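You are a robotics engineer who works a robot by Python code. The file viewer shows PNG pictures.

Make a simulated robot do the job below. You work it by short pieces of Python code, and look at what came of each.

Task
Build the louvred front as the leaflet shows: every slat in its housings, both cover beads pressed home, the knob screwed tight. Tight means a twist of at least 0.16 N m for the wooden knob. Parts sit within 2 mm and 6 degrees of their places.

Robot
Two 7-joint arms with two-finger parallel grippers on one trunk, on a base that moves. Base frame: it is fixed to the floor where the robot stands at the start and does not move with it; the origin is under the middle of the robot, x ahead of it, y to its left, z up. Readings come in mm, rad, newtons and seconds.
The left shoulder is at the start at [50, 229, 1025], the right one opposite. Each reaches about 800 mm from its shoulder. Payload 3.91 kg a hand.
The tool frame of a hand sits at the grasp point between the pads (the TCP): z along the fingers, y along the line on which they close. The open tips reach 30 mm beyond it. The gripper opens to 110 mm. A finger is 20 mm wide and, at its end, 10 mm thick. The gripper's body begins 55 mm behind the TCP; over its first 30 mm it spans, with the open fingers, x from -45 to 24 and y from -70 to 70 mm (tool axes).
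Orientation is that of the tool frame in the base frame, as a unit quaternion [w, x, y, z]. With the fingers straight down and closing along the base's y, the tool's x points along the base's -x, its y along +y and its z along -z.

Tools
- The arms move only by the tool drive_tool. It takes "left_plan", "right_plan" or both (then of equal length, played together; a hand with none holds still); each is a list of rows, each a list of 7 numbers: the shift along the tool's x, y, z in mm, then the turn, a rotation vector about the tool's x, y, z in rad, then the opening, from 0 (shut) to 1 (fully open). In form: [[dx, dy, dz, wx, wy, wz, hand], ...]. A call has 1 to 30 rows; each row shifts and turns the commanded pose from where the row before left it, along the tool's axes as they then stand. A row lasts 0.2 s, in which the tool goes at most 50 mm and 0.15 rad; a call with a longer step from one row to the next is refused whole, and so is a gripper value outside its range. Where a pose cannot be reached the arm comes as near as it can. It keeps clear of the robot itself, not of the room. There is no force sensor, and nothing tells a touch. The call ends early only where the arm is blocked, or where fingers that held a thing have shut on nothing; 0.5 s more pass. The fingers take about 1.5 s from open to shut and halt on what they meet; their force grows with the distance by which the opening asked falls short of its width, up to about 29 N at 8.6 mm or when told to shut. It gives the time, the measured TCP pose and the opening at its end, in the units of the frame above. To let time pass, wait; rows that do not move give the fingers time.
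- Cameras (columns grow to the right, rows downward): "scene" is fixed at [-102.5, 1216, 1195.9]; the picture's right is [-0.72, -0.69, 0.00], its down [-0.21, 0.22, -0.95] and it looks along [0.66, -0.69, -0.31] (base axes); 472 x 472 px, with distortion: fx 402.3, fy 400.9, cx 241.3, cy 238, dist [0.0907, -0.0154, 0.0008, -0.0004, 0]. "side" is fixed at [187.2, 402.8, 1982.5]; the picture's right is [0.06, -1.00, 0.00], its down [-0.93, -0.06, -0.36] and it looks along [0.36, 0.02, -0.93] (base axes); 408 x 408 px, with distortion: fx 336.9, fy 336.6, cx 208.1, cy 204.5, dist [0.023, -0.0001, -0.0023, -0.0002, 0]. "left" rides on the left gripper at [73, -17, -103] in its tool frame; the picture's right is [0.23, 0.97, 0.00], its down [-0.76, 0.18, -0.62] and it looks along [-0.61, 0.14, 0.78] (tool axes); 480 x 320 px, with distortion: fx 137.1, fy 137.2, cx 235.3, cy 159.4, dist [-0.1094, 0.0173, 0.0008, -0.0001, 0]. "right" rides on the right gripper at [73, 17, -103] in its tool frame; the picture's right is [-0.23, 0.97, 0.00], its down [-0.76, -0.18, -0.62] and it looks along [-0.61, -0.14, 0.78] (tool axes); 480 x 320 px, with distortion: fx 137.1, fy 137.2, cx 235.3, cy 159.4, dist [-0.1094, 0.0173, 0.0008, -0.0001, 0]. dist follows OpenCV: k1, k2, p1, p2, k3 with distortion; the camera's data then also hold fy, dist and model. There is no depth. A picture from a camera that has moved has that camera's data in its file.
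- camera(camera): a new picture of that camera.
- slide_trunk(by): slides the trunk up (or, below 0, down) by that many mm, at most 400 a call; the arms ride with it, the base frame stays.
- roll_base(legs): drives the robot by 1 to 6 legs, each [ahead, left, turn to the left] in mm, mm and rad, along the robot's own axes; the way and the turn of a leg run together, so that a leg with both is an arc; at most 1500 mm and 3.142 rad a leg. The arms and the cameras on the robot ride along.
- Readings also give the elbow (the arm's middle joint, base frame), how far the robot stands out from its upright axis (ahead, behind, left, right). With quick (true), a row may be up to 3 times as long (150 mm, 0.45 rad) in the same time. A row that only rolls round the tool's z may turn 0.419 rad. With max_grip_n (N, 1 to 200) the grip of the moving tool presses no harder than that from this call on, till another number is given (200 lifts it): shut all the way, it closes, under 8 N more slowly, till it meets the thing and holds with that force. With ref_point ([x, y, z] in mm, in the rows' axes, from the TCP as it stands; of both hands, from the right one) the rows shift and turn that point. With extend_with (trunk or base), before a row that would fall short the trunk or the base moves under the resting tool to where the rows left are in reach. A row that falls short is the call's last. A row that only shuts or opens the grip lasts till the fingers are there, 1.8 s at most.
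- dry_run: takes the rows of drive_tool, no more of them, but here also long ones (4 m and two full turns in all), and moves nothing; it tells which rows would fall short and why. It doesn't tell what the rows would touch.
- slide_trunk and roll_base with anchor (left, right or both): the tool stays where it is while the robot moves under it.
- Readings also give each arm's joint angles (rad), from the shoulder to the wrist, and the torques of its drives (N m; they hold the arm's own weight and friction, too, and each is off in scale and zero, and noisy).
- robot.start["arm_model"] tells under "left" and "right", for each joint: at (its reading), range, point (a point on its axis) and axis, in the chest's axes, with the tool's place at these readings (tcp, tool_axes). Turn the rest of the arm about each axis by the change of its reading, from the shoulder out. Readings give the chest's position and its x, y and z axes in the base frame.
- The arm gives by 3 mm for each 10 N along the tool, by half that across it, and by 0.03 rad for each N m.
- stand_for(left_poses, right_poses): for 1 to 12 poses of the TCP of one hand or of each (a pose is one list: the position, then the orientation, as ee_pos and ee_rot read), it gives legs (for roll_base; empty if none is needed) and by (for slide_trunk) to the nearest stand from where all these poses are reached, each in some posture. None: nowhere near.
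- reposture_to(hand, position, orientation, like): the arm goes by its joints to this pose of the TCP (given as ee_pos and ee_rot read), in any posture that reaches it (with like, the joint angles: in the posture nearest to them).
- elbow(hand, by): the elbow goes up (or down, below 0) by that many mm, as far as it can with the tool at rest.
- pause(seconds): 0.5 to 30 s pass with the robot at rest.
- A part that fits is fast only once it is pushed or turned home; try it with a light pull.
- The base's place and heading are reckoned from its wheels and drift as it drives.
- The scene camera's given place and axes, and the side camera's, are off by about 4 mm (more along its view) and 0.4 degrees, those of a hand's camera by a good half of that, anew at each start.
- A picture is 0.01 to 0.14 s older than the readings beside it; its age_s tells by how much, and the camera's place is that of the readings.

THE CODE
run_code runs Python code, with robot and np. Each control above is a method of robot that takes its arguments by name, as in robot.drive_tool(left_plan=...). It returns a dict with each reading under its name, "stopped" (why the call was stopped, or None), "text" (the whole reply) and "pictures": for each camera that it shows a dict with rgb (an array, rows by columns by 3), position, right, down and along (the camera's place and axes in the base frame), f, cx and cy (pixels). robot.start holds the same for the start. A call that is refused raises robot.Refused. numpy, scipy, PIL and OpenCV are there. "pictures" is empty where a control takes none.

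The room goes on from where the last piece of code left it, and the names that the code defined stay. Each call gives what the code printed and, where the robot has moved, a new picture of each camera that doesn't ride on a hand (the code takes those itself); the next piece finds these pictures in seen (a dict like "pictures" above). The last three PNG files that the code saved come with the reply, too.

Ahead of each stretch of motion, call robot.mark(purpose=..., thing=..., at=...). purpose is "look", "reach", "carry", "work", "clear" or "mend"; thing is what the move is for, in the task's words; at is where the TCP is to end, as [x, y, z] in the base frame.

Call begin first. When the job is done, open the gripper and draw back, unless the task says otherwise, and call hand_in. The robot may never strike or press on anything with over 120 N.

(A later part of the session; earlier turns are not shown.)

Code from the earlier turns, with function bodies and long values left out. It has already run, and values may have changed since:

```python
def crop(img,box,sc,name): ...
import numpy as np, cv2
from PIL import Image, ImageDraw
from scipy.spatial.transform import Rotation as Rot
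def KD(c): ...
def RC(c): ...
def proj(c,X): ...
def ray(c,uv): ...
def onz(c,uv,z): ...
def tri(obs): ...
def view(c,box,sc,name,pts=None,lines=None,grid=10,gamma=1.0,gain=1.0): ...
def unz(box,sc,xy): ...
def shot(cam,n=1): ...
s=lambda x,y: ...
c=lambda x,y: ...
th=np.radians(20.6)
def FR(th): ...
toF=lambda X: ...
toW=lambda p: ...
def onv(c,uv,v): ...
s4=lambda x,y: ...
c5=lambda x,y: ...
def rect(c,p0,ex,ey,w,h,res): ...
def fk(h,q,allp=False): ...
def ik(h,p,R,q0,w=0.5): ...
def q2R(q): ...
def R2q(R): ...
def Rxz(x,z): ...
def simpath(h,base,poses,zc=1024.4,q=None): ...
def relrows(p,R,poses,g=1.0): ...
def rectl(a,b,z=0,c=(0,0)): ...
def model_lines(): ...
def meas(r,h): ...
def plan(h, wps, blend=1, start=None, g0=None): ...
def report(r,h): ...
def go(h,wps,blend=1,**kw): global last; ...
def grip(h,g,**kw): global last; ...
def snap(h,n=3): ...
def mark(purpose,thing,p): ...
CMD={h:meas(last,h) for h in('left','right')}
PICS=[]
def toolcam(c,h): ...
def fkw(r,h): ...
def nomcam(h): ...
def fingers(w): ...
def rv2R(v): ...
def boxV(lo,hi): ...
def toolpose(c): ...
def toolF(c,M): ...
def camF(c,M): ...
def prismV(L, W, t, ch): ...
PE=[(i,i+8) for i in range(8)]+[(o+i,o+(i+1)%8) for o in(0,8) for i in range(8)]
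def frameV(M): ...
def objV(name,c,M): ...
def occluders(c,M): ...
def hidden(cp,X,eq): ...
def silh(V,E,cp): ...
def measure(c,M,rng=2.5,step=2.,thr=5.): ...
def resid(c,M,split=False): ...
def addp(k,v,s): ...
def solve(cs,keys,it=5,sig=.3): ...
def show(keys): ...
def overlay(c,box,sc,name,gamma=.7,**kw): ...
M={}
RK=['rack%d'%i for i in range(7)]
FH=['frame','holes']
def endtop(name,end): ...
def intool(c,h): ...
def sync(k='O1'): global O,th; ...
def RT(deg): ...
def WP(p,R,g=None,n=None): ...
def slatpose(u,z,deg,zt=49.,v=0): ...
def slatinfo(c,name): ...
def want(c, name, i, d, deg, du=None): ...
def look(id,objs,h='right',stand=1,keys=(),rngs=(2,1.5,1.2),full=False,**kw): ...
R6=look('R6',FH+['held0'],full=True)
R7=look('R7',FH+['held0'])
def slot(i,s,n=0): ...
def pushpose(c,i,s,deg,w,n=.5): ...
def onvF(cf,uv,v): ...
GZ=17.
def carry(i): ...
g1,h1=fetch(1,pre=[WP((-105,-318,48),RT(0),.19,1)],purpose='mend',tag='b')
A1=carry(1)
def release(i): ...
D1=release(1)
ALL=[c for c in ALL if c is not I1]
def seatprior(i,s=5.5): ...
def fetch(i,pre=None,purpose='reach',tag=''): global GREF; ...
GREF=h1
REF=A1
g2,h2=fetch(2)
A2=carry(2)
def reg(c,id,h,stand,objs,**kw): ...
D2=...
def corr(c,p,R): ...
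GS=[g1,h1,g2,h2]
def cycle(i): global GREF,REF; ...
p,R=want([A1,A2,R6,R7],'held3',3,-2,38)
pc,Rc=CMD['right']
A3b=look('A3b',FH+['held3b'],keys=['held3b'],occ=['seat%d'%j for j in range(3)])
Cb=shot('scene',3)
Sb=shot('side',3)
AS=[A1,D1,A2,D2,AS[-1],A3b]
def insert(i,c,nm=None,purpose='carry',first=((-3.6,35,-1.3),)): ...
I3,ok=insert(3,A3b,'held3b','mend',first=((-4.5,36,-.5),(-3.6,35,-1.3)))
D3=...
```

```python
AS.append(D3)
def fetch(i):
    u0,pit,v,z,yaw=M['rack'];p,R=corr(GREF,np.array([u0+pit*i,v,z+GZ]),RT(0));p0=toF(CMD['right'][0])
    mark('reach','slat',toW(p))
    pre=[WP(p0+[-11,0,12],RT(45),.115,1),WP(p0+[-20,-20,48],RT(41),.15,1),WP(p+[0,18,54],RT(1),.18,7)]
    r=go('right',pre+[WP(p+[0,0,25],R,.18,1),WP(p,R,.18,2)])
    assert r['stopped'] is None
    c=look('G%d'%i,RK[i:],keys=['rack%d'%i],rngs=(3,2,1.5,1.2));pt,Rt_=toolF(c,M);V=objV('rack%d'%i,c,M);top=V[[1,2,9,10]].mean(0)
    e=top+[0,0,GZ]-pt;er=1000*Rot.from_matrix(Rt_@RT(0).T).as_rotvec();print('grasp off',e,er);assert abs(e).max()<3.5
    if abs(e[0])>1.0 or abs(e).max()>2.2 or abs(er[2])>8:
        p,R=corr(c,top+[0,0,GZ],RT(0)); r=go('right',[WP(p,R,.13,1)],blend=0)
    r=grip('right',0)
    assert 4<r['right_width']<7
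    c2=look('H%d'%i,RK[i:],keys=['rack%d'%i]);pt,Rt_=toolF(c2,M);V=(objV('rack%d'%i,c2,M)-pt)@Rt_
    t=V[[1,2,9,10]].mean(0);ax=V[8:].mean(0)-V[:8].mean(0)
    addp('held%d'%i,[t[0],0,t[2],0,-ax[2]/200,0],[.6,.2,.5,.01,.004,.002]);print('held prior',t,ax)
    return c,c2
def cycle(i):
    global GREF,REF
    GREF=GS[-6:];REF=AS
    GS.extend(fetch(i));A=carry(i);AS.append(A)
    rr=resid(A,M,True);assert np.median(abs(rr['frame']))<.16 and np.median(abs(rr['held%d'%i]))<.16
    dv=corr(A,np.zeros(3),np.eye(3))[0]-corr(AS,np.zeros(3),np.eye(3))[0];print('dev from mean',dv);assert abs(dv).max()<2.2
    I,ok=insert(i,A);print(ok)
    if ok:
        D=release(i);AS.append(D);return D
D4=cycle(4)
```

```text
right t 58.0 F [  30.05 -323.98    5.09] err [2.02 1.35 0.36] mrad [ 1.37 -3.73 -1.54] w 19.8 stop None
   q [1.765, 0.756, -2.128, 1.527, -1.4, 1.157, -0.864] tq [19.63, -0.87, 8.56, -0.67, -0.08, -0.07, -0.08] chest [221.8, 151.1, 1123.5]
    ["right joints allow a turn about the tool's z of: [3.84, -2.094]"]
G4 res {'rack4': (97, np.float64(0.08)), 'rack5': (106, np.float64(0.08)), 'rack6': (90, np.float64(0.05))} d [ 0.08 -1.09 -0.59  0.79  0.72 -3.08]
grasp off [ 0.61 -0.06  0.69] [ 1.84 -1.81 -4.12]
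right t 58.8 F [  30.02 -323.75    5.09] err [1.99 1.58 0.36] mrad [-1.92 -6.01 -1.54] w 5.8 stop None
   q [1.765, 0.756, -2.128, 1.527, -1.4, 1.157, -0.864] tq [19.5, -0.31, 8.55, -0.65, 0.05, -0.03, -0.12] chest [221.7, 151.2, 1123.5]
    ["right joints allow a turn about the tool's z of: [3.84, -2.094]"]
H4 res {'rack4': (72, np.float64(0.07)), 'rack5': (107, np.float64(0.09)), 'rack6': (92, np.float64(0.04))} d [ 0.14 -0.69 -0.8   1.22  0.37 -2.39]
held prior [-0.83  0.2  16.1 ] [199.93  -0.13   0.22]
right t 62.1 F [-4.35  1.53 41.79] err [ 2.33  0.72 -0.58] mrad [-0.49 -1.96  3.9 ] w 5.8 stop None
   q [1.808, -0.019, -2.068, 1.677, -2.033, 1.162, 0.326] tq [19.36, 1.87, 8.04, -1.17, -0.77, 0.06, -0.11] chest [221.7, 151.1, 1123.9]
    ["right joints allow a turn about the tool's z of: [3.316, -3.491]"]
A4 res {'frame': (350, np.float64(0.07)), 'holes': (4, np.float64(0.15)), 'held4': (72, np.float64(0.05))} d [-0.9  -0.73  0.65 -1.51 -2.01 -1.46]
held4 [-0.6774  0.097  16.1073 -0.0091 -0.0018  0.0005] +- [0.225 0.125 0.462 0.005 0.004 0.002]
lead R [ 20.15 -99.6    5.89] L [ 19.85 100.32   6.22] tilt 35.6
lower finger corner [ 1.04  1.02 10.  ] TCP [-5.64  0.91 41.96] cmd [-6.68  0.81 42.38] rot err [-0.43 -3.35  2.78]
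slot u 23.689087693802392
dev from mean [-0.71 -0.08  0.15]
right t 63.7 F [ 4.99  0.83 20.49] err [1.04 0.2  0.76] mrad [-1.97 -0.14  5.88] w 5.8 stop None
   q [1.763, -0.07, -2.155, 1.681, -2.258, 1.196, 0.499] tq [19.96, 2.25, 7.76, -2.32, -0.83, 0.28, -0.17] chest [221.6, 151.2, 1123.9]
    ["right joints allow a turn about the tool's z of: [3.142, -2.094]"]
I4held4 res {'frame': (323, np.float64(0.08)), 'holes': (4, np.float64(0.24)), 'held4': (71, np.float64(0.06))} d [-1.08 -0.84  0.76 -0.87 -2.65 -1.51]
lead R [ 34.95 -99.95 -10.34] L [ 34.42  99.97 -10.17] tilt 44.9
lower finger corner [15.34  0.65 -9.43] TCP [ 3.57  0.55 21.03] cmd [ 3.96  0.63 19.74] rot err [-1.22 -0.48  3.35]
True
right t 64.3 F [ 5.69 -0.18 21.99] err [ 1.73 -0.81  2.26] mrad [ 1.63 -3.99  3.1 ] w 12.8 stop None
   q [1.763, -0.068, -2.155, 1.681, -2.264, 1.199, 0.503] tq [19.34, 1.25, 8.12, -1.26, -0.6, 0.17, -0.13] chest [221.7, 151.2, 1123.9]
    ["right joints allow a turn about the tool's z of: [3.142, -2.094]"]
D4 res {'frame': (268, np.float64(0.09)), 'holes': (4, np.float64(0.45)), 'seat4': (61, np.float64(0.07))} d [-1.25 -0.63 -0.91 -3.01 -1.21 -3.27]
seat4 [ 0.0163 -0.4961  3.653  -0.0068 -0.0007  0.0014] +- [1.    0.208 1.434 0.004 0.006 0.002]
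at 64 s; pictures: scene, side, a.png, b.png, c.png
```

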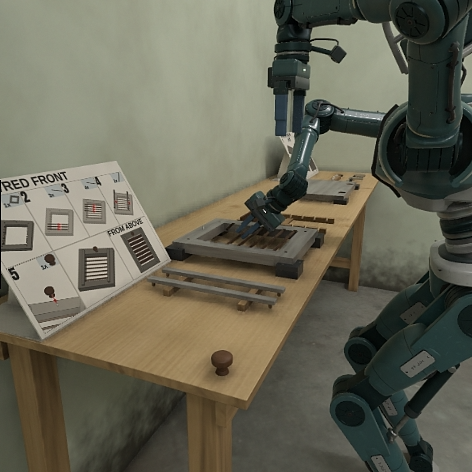

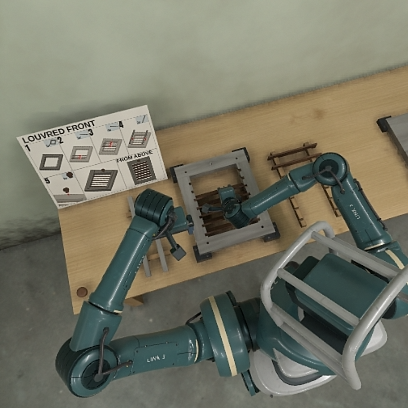

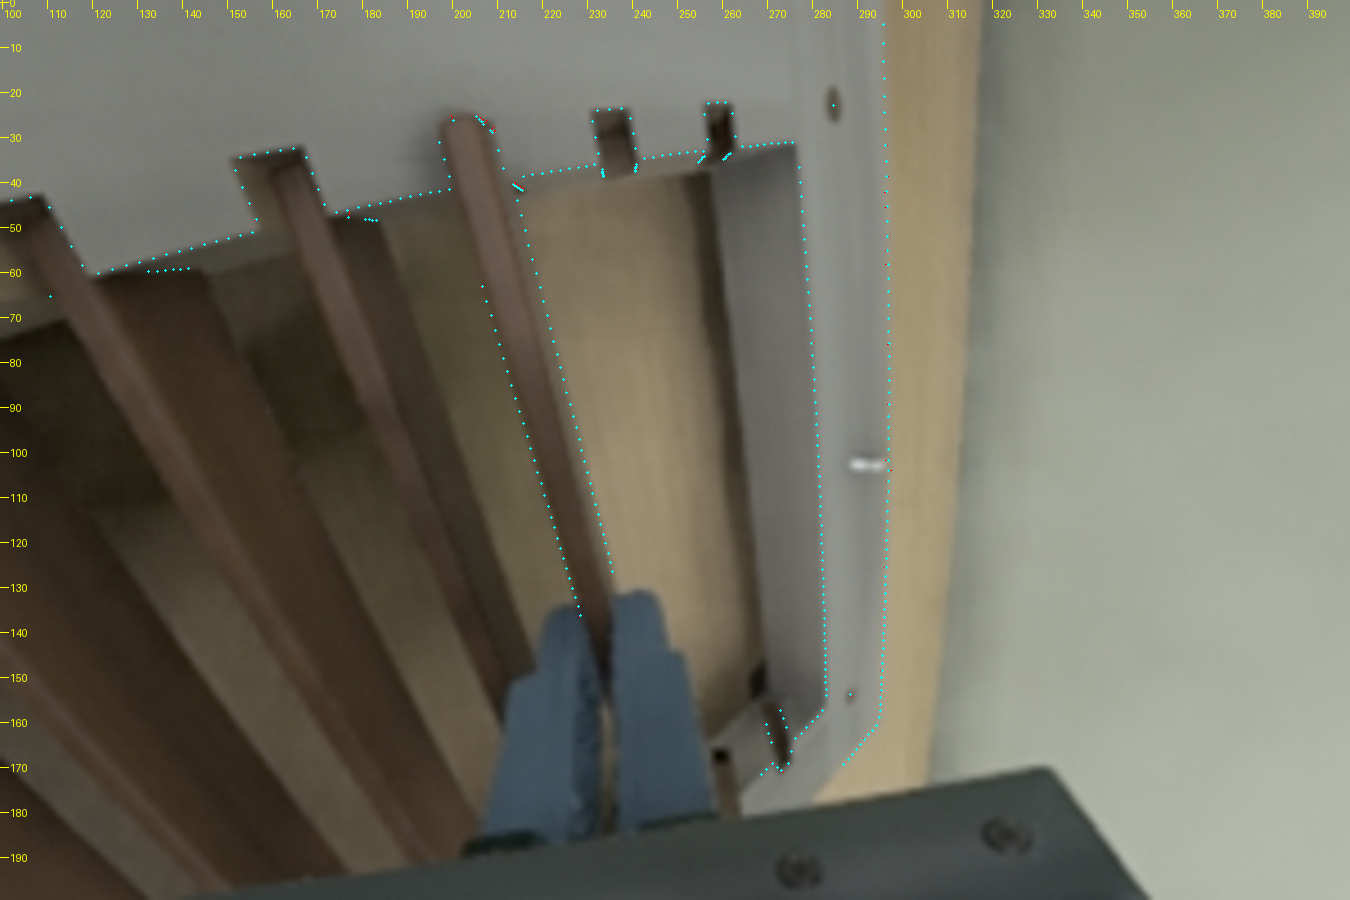

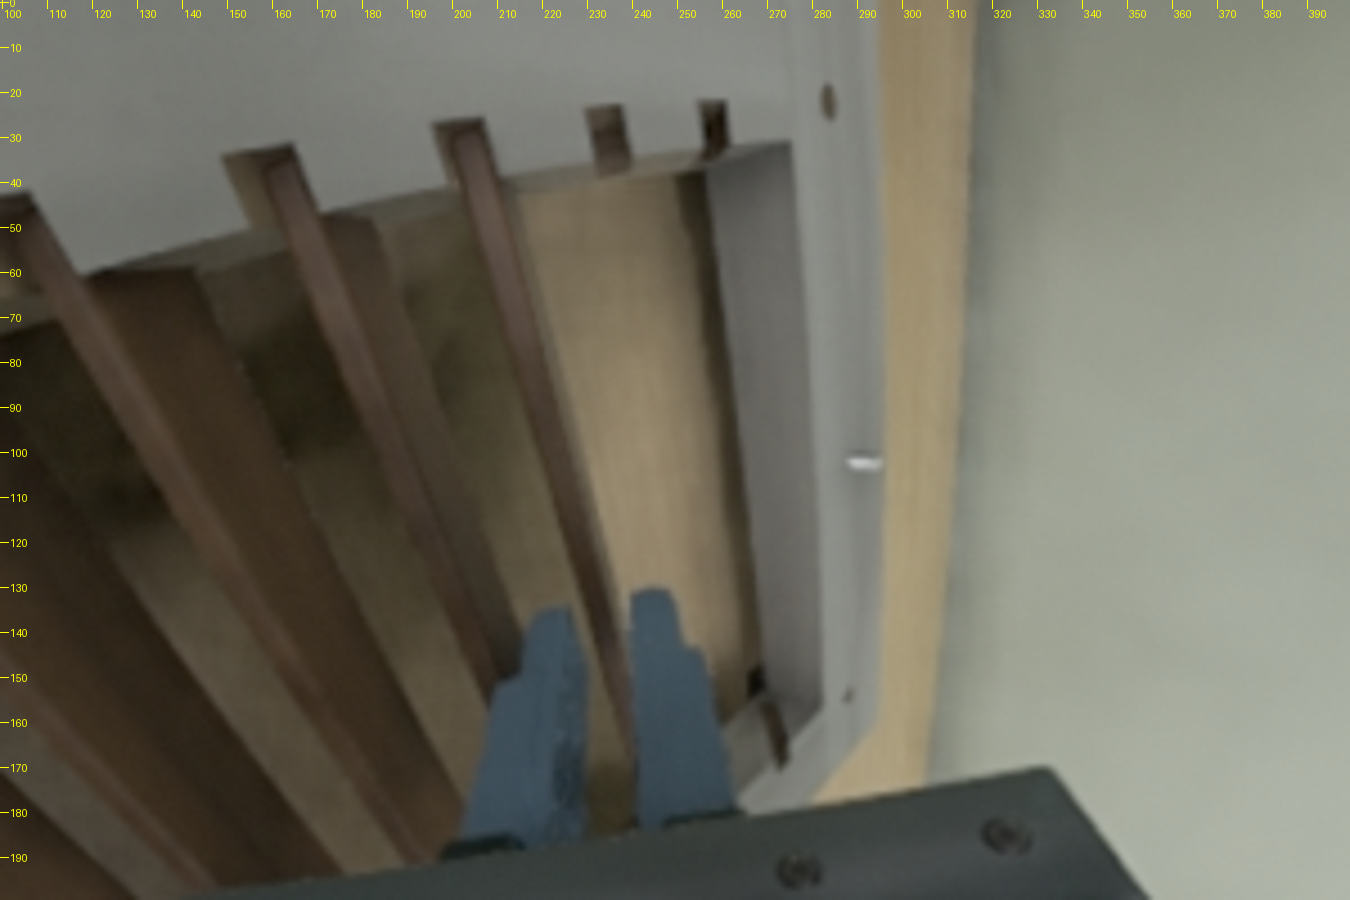

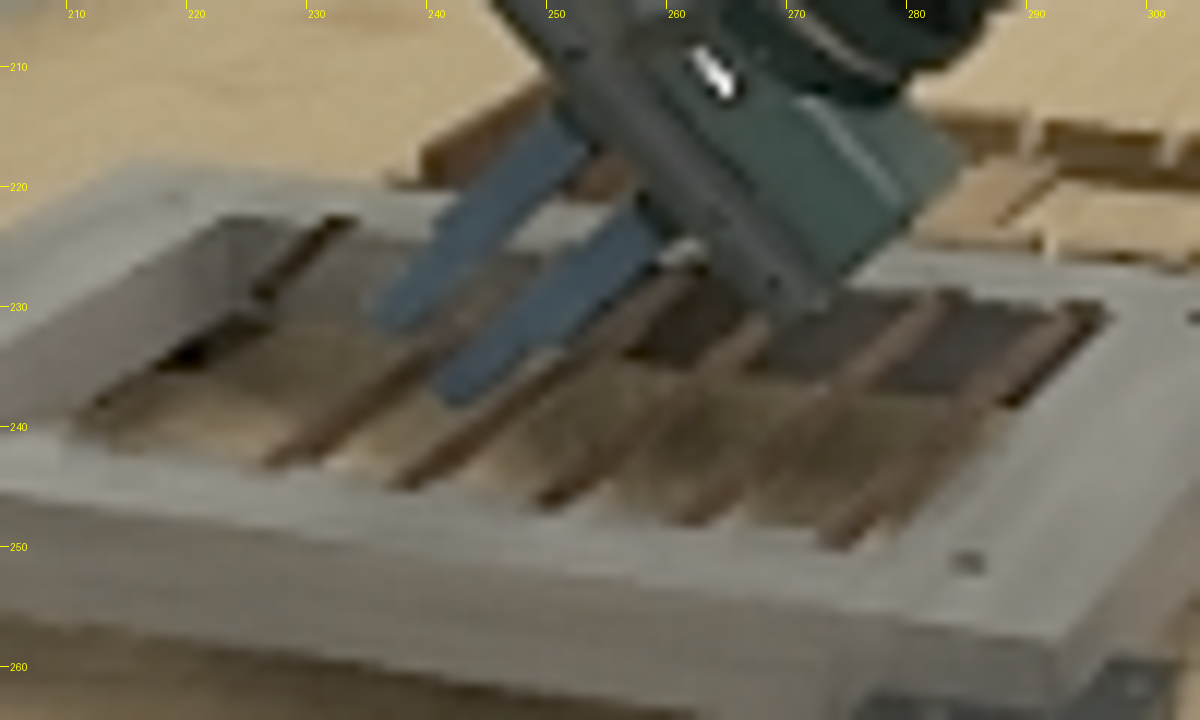

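```python
for k in range(2): measure(D4,M,2);solve([D4],['seat4'],3)
print(toolF(D4,M)[0]-toF(D4['cmd'][0]))
AS=AS[-6:]
_look=look
def look(id,objs,h='right',stand=1,keys=(),rngs=(3,2,1.5,1.2),**kw): return _look(id,objs,h,stand,keys,rngs,**kw)
D5=cycle(5)
p,R=CMD['right']
print(robot.dry_run(right_plan=relrows(p,R,[(toW(q),FR(th)@RT(a)) for q,a in(((20,-20,70),41),((118,-307,60),1),((118,-325,5),0),((118,-303,70),3))],.15))['text'])
```

```text
[ 0.58 -0.68  1.1 ]
right t 67.3 F [  74.21 -325.14    4.09] err [ 1.01  0.38 -0.61] mrad [ 1.99 -6.37  0.04] w 20.1 stop None
   q [1.724, 0.635, -2.126, 1.285, -1.307, 1.166, -1.004] tq [22.46, -0.52, 8.08, -1.37, -0.07, -0.09, -0.04] chest [221.8, 151.1, 1123.9]
    ["right joints allow a turn about the tool's z of: [4.014, -1.92]"]
G5 res {'rack5': (94, np.float64(0.08)), 'rack6': (116, np.float64(0.08))} d [ 0.37 -0.25 -0.28  0.55 -1.05 -1.5 ]
grasp off [ 0.6  -0.14  1.5 ] [ 0.71 -5.71  2.33]
right t 67.8 F [  74.15 -325.02    4.19] err [ 0.95  0.51 -0.51] mrad [ 1.99 -6.37  0.04] w 6.2 stop None
   q [1.724, 0.635, -2.126, 1.285, -1.307, 1.166, -1.004] tq [21.5, -0.44, 8.33, -1.53, 0.04, -0.06, -0.06] chest [221.7, 151.2, 1123.9]
    ["right joints allow a turn about the tool's z of: [4.014, -1.92]"]
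H5 res {'rack5': (67, np.float64(0.1)), 'rack6': (115, np.float64(0.08))} d [ 0.56  0.   -0.96  0.28 -0.24 -1.57]
held prior [-0.33  0.13 14.92] [199.93   0.46   0.08]
right t 71.1 F [28.06  0.04 41.69] err [ 0.38 -0.43  0.58] mrad [-1.44 -0.71 -2.74] w 6.1 stop None
   q [1.822, -0.042, -2.114, 1.553, -1.969, 1.079, 0.239] tq [20.78, 2.12, 8.31, -1.55, -0.68, 0.06, -0.05] chest [221.8, 151.2, 1123.8]
    ["right joints allow a turn about the tool's z of: [3.316, -3.316]"]
A5 res {'frame': (299, np.float64(0.07)), 'holes': (4, np.float64(0.15)), 'held5': (68, np.float64(0.05))} d [-0.94 -0.21  0.41 -1.57 -2.12 -0.73]
held5 [-0.2612  0.122  14.9811 -0.0122 -0.0007  0.0005] +- [0.224 0.125 0.461 0.005 0.004 0.002]
lead R [ 52.23 -99.87   7.09] L [ 53.22 100.05   7.16] tilt 35.7
lower finger corner [34.2   0.45 10.03] TCP [27.71  0.45 42.09] cmd [27.68  0.47 41.12] rot err [-1.99 -2.25 -2.91]
slot u 57.71143865423882
dev from mean [ 0.46 -0.11 -0.79]
right t 72.8 F [38.78  0.74 20.89] err [0.96 0.37 1.59] mrad [-0.78 -6.66  3.93] w 6.1 stop None
   q [1.789, -0.098, -2.215, 1.567, -2.206, 1.086, 0.449] tq [17.97, 2.0, 6.74, -1.69, -0.41, 0.07, -0.15] chest [221.7, 151.1, 1124.0]
    ["right joints allow a turn about the tool's z of: [3.142, -3.665]"]
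I5held5 res {'frame': (271, np.float64(0.06)), 'holes': (4, np.float64(0.08)), 'held5': (62, np.float64(0.07))} d [-1.24 -0.62 -0.37 -2.   -3.03 -0.66]
lead R [ 67.63 -99.84  -9.51] L [ 67.15 100.09  -9.85] tilt 45.4
lower finger corner [48.64  0.34 -9.93] TCP [36.84  0.35 20.58] cmd [37.83  0.37 19.31] rot err [-3.95 -8.92  3.17]
True
right t 73.3 F [38.62  0.59 20.59] err [0.79 0.22 1.29] mrad [-1.84 -5.14  3.5 ] w 12.8 stop None
   q [1.789, -0.096, -2.213, 1.567, -2.206, 1.086, 0.449] tq [19.81, 1.41, 7.64, -1.95, -0.63, 0.16, -0.1] chest [221.7, 151.2, 1124.0]
    ["right joints allow a turn about the tool's z of: [3.142, -3.665]"]
D5 res {'frame': (286, np.float64(0.07)), 'holes': (4, np.float64(0.17)), 'seat5': (67, np.float64(0.14))} d [-1.04 -0.81 -1.07 -2.14 -3.13  0.47]
seat5 [-0.0191 -0.9663  5.7052  0.008   0.002  -0.0031] +- [1.    0.212 1.517 0.004 0.006 0.002]
every row is in reach
at 73 s; pictures: scene, side, a.png, b.png, c.png
```

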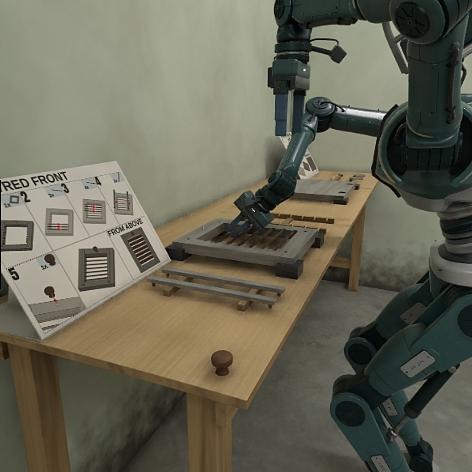

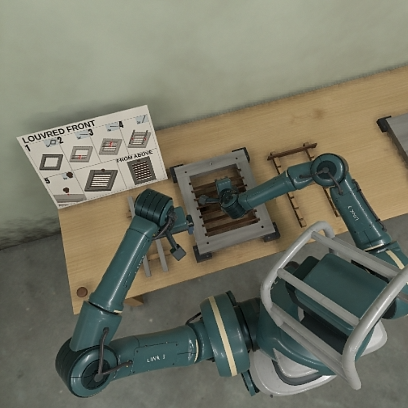

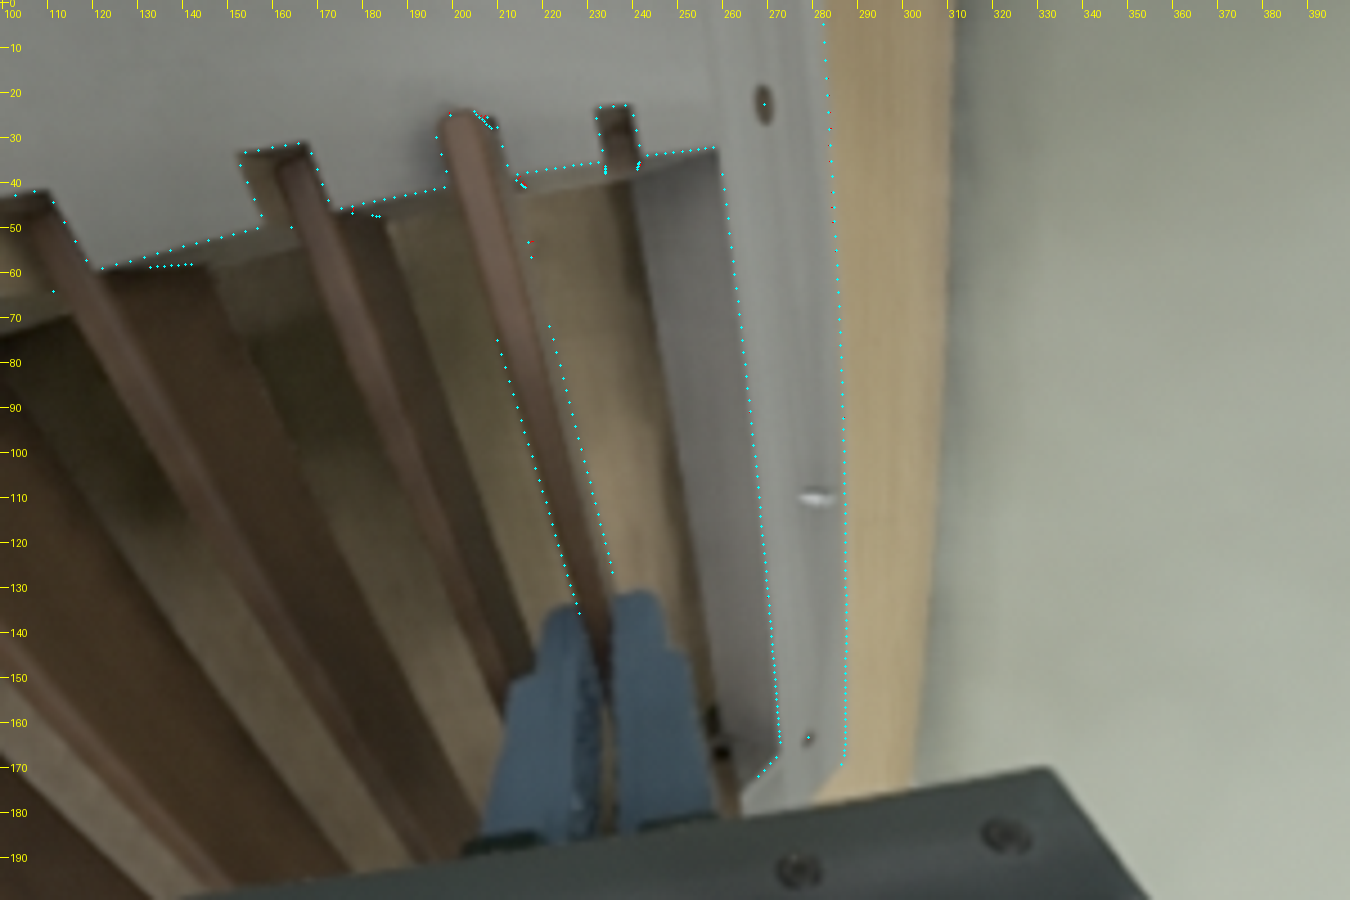

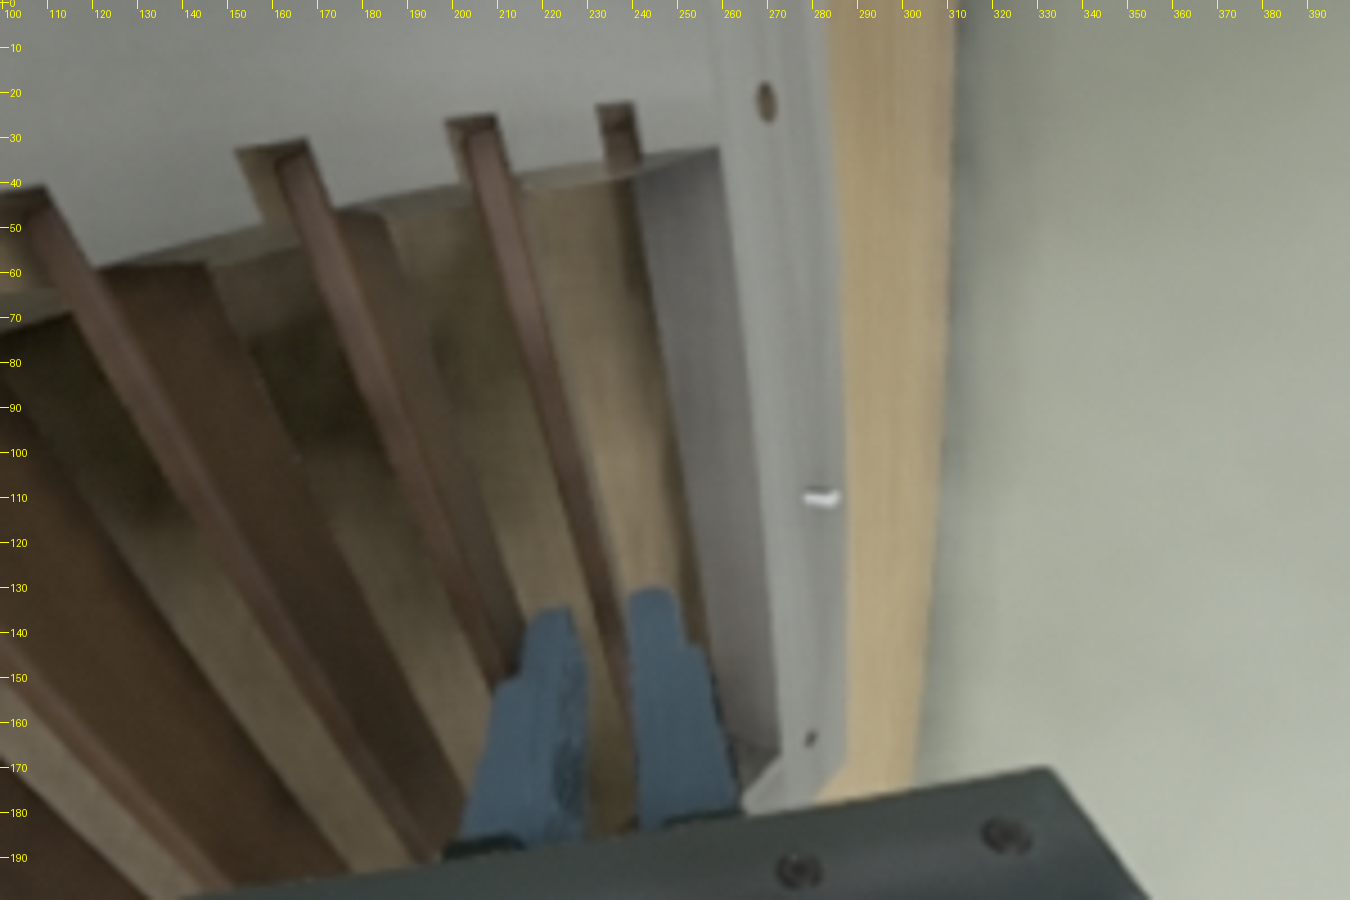

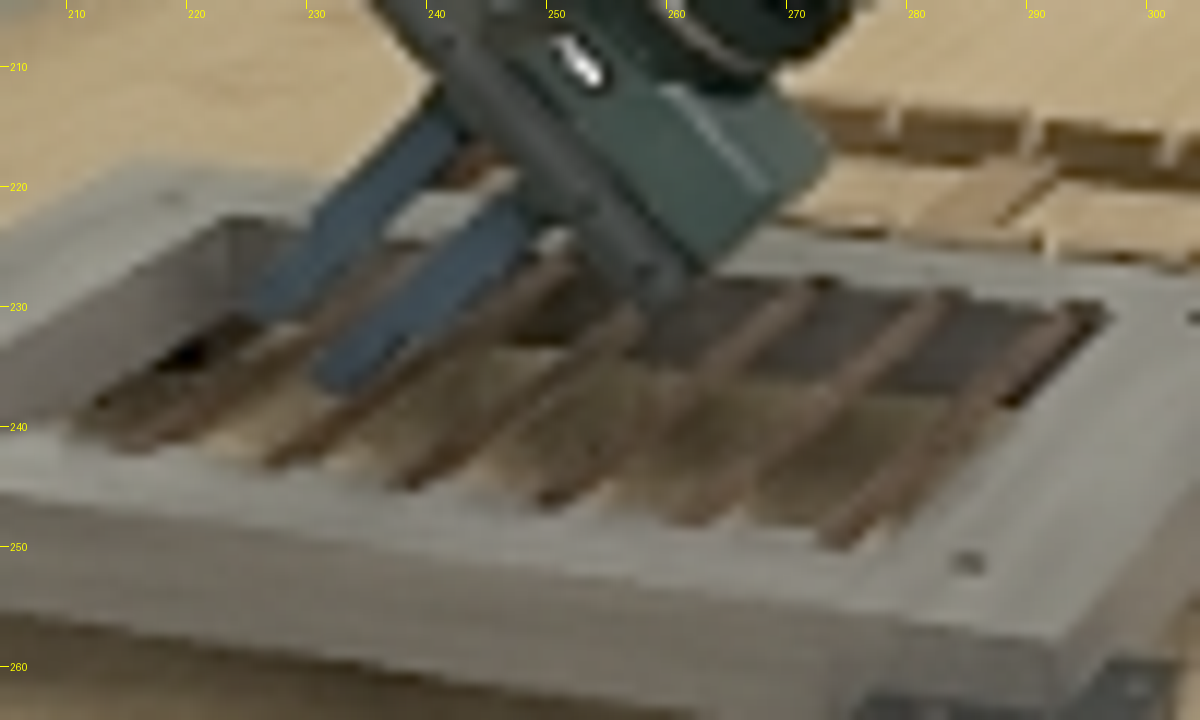

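```python
AS=AS[-5:];GS=GS[-4:]
D6=cycle(6)
```

```text
right t 76.4 F [ 121.13 -326.91    7.69] err [ 2.84 -0.93  1.68] mrad [-0.48 -2.63  1.61] w 20.0 stop None
   q [1.651, 0.503, -2.075, 0.974, -1.236, 1.234, -1.169] tq [23.99, 0.31, 6.57, -1.76, -0.07, -0.09, -0.06] chest [221.7, 150.9, 1124.0]
    ["right joints allow a turn about the tool's z of: [4.189, -1.745]"]
G6 res {'rack6': (97, np.float64(0.06))} d [-0.54 -1.09 -0.44 -0.28  0.99 -0.42]
grasp off [ 0.31  2.54 -1.68] [-1.02  2.94  3.14]
right t 77.1 F [ 120.89 -324.69    6.59] err [ 2.29 -1.25  2.26] mrad [-0.36 -1.33  4.75] w 13.9 stop None
   q [1.648, 0.499, -2.075, 0.972, -1.236, 1.232, -1.164] tq [24.11, 0.02, 7.12, -1.68, 0.01, -0.05, -0.05] chest [221.7, 150.8, 1124.0]
    ["right joints allow a turn about the tool's z of: [4.189, -1.745]"]
right t 77.7 F [ 120.99 -324.72    6.69] err [ 2.38 -1.29  2.36] mrad [-0.36 -1.33  4.75] w 5.8 stop None
   q [1.648, 0.499, -2.075, 0.972, -1.236, 1.232, -1.164] tq [23.5, -0.06, 7.14, -1.84, 0.01, -0.04, -0.11] chest [221.7, 150.9, 1124.0]
    ["right joints allow a turn about the tool's z of: [4.189, -1.745]"]
H6 res {'rack6': (68, np.float64(0.08))} d [-0.1  -0.63 -0.49 -0.    1.21 -0.3 ]
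held prior [ 0.33 -0.05 17.57] [199.93   0.25   0.1 ]
right t 81.0 F [60.93 -1.09 43.29] err [ 0.34 -0.88  0.44] mrad [ 2.6  -1.49 -0.47] w 5.8 stop None
   q [1.841, -0.073, -2.173, 1.428, -1.88, 0.986, 0.143] tq [20.98, 1.84, 7.39, -2.89, -0.67, -0.05, -0.09] chest [221.7, 150.9, 1124.0]
    ["right joints allow a turn about the tool's z of: [3.491, -3.142]"]
A6 res {'frame': (247, np.float64(0.07)), 'holes': (4, np.float64(0.22)), 'held6': (67, np.float64(0.11))} d [-0.53  0.    0.52 -3.64 -1.82 -0.07]
held6 [ 0.2389  0.0413 17.5226 -0.0172 -0.0014  0.001 ] +- [0.221 0.128 0.463 0.005 0.004 0.002]
lead R [  86.51 -100.67    7.32] L [87.44 99.26  7.38] tilt 35.9
lower finger corner [67.08 -0.85 12.41] TCP [60.49 -0.86 44.4 ] cmd [60.59 -0.21 42.85] rot err [-1.6  -2.91 -1.97]
slot u 91.73378961467527
dev from mean [ 0.21  0.43 -0.88]
right t 82.7 F [72.4   0.19 23.59] err [0.04 0.24 4.63] mrad [-8.98 -9.17  2.75] w 5.8 stop None
   q [1.775, -0.108, -2.225, 1.435, -2.154, 1.014, 0.34] tq [15.79, 2.96, 3.59, -2.06, 0.16, 0.12, 0.11] chest [221.5, 150.8, 1124.9]
    ["right joints allow a turn about the tool's z of: [3.316, -3.491]"]
I6held6 res {'frame': (207, np.float64(0.07)), 'holes': (2, np.float64(0.12)), 'held6': (55, np.float64(0.09))} d [-1.26 -0.18 -0.24 -2.78 -1.86 -0.09]
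lead R [102.75 -99.29  -7.61] L [102.37 100.63  -9.45] tilt 45.4
lower finger corner [82.1   0.42 -6.82] TCP [70.33  0.64 23.64] cmd [72.36 -0.05 18.96] rot err [-11.15 -11.25   2.73]
False
at 83 s; pictures: scene, side, a.png
```

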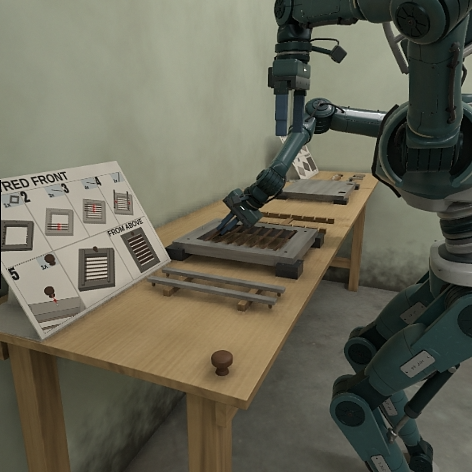

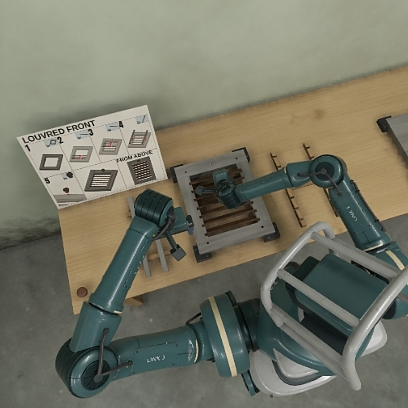

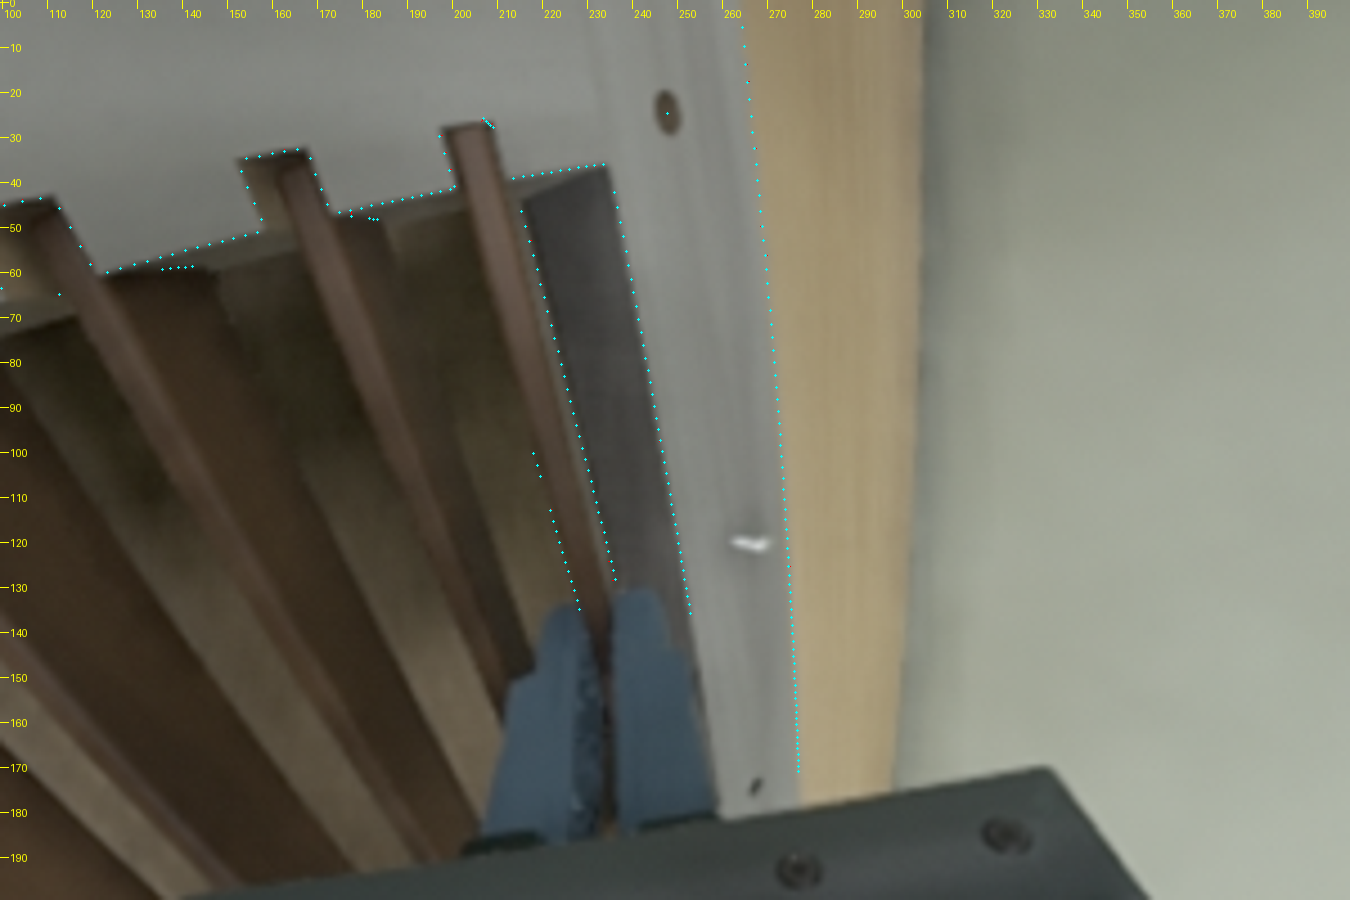

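```python
I6=PICS[-1]
Cc=shot('scene',4);Sc=shot('side',4);Lc=snap('left')
view(Cc,(185,200,265,255),16,'a.png',gamma=.7);view(Sc,(175,150,265,210),14,'b.png',gamma=.7);view(Lc,(110,110,210,180),12,'c.png',gamma=.7)
```

```text
at 83 s; pictures: a.png, b.png, c.png
```

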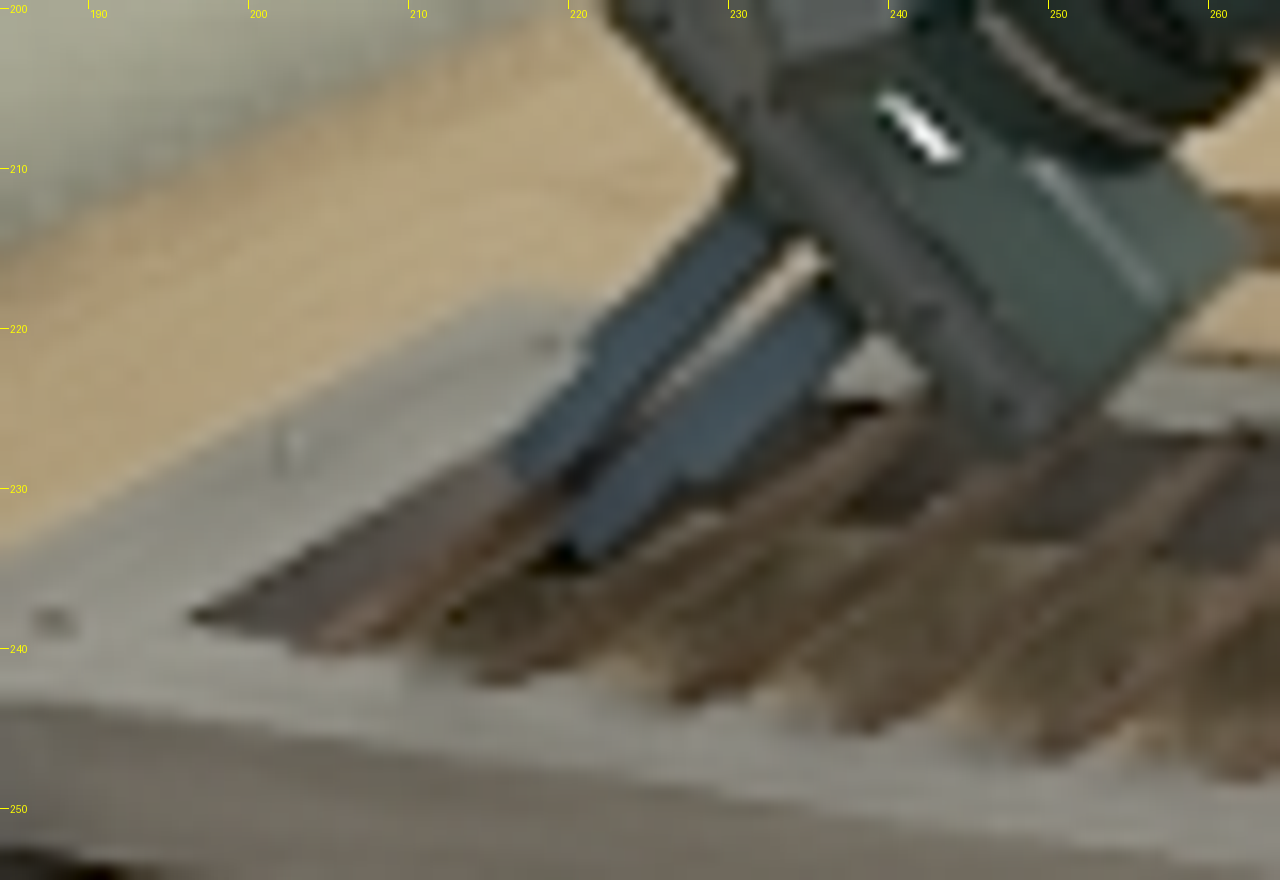

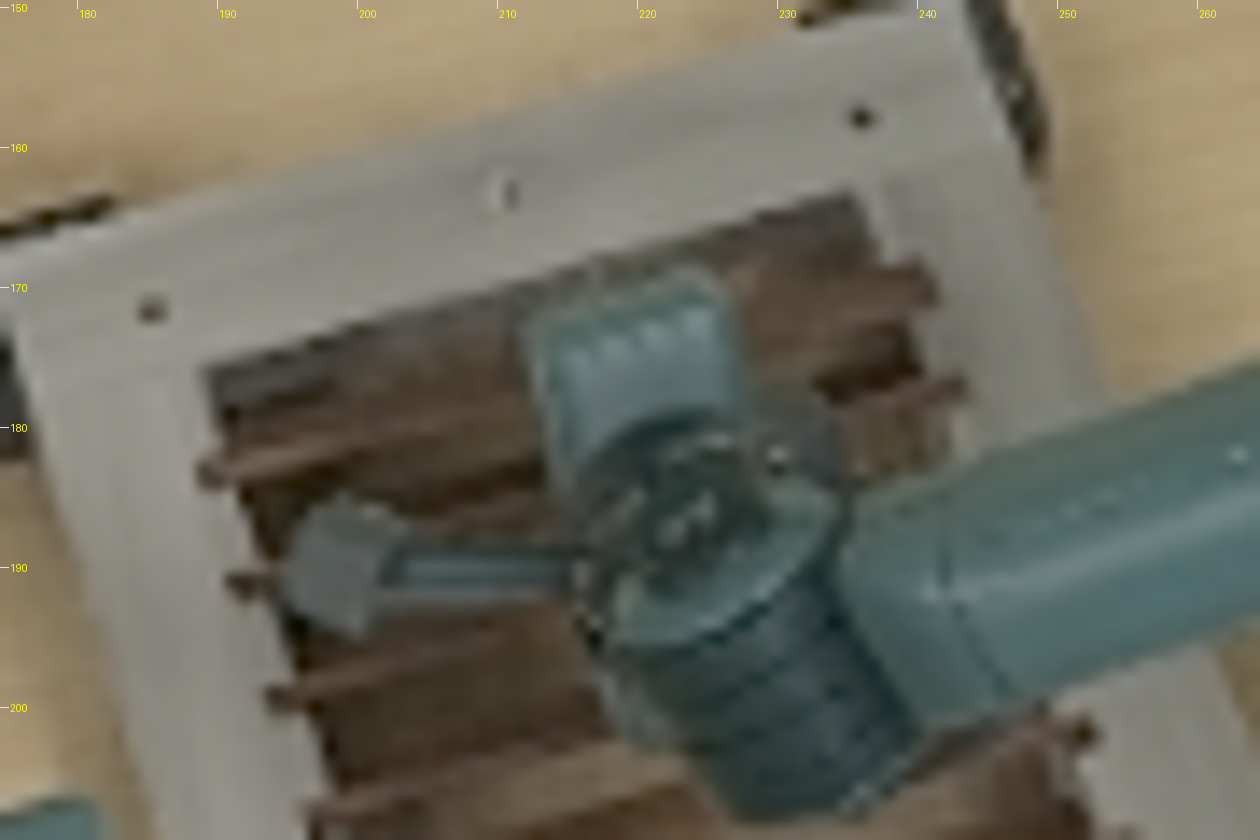

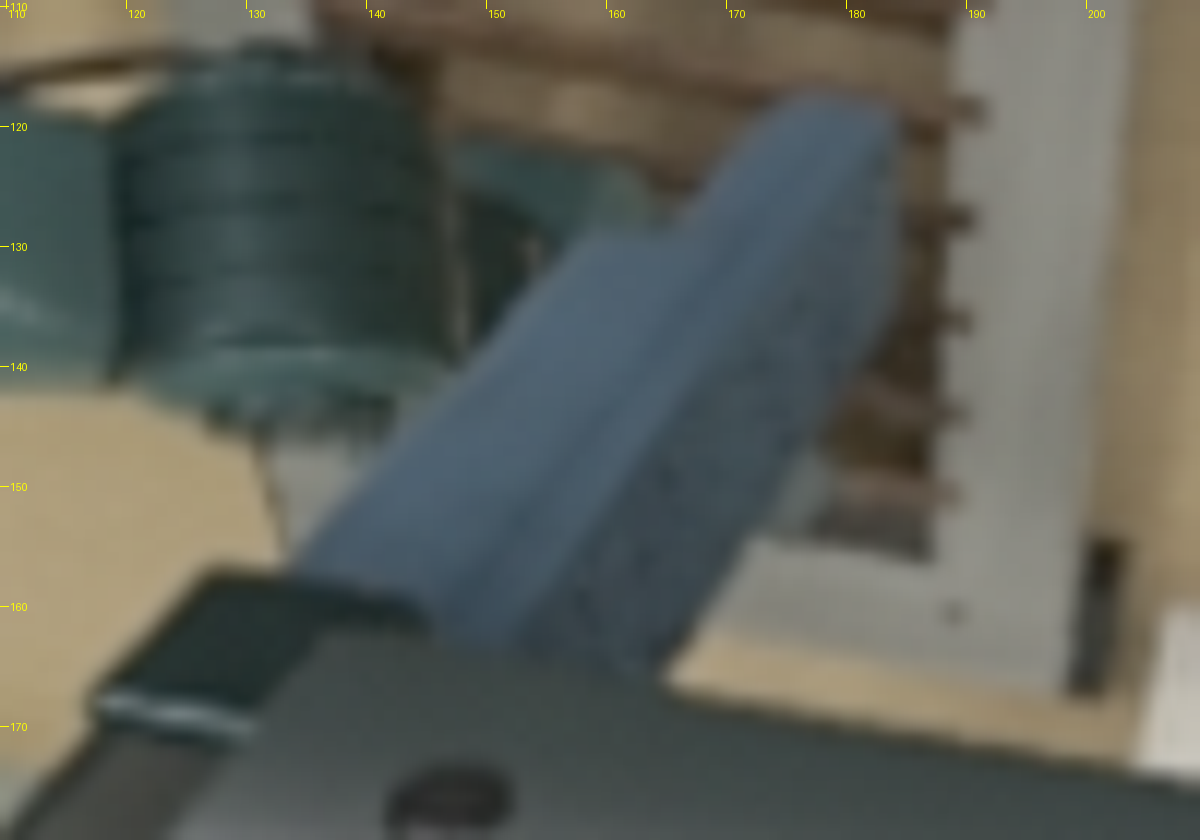

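```python
addp('held6b',M['held6']+[.8,0,0,0,-.12,0],[1.5,.2,1.5,.03,.03,.005])
I6['objs']=FH+['held6b']
reg(Cc,'Cc','scene',0,['held6b'],tie=I6);reg(Sc,'Sc','side',0,['held6b'],tie=I6)
for rng in(2,1.5,1.2):
    measure(I6,M,rng);measure(Cc,M,1.2);measure(Sc,M,1.2);solve([I6,Cc],['held6b'],3)
show(['held6b']);slatinfo(I6,'held6b');V=objV('held6b',I6,M)
u6=M['hous'][0]+6*M['hous'][1]
sn=lambda V:np.stack([((V[:,0]-u6)-V[:,2])*.7071,((V[:,0]-u6)+V[:,2])*.7071,V[:,1],V[:,2]],1)
print(sn(V))
def wire(V): return [V[[i,j]] for i,j in PE if i%8 in(1,2,5,6) or abs(i-j)!=8]
hl=[np.array([[u6-5.26,s*93,0],[u6-5.26,s*101.7,0],[u6+5.26,s*101.7,0],[u6+5.26,s*93,0]]) for s in(1,-1)]
view(camF(I6,M),(170,15,260,75),14,'a.png',gamma=.7,lines=wire(V))
a=view(camF(Sc,M),(220,152,252,184),20,None,gamma=.7,lines=wire(V)+hl,pts=objV('holes',Sc,M));b=view(Sc,(220,152,252,184),20,None,gamma=.7)
Image.fromarray(np.hstack([a,b])).save('b.png')
Image.fromarray(np.hstack([view(cc,(205,115,265,190),11,None,gamma=.5) for cc in(AS[-1],I6)])).save('c.png')
```

```text
held6b [ 2.0407 -0.0664 17.4943  0.0078 -0.1288  0.0037] +- [0.514 0.146 0.938 0.005 0.018 0.002]
lead R [  92.82 -100.19    0.99] L [110.53  97.98 -18.63] tilt 44.0
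lower finger corner [81.97  0.4  -6.73] TCP [70.21  0.62 23.73] cmd [72.36 -0.05 18.96] rot err [-10.85 -10.87   2.68]
[[ -26.86   -1.17  -96.62   18.17]
 [ -27.74   -0.26  -96.5    19.43]
 [ -27.66    4.18  -96.48   22.51]
 [ -26.75    5.06  -96.6    22.49]
 [  -0.77    4.6  -100.06    3.79]
 [   0.11    3.69 -100.18    2.53]
 [   0.03   -0.75 -100.2    -0.55]
 [  -0.88   -1.64 -100.09   -0.53]
 [  -0.47   -2.52  101.55   -1.45]
 [  -1.34   -1.61  101.67   -0.18]
 [  -1.26    2.83  101.69    2.9 ]
 [  -0.36    3.72  101.58    2.88]
 [  25.63    3.25   98.11  -15.82]
 [  26.5     2.34   97.99  -17.09]
 [  26.42   -2.1    97.97  -20.17]
 [  25.51   -2.98   98.08  -20.15]]
at 83 s; pictures: a.png, b.png, c.png
```

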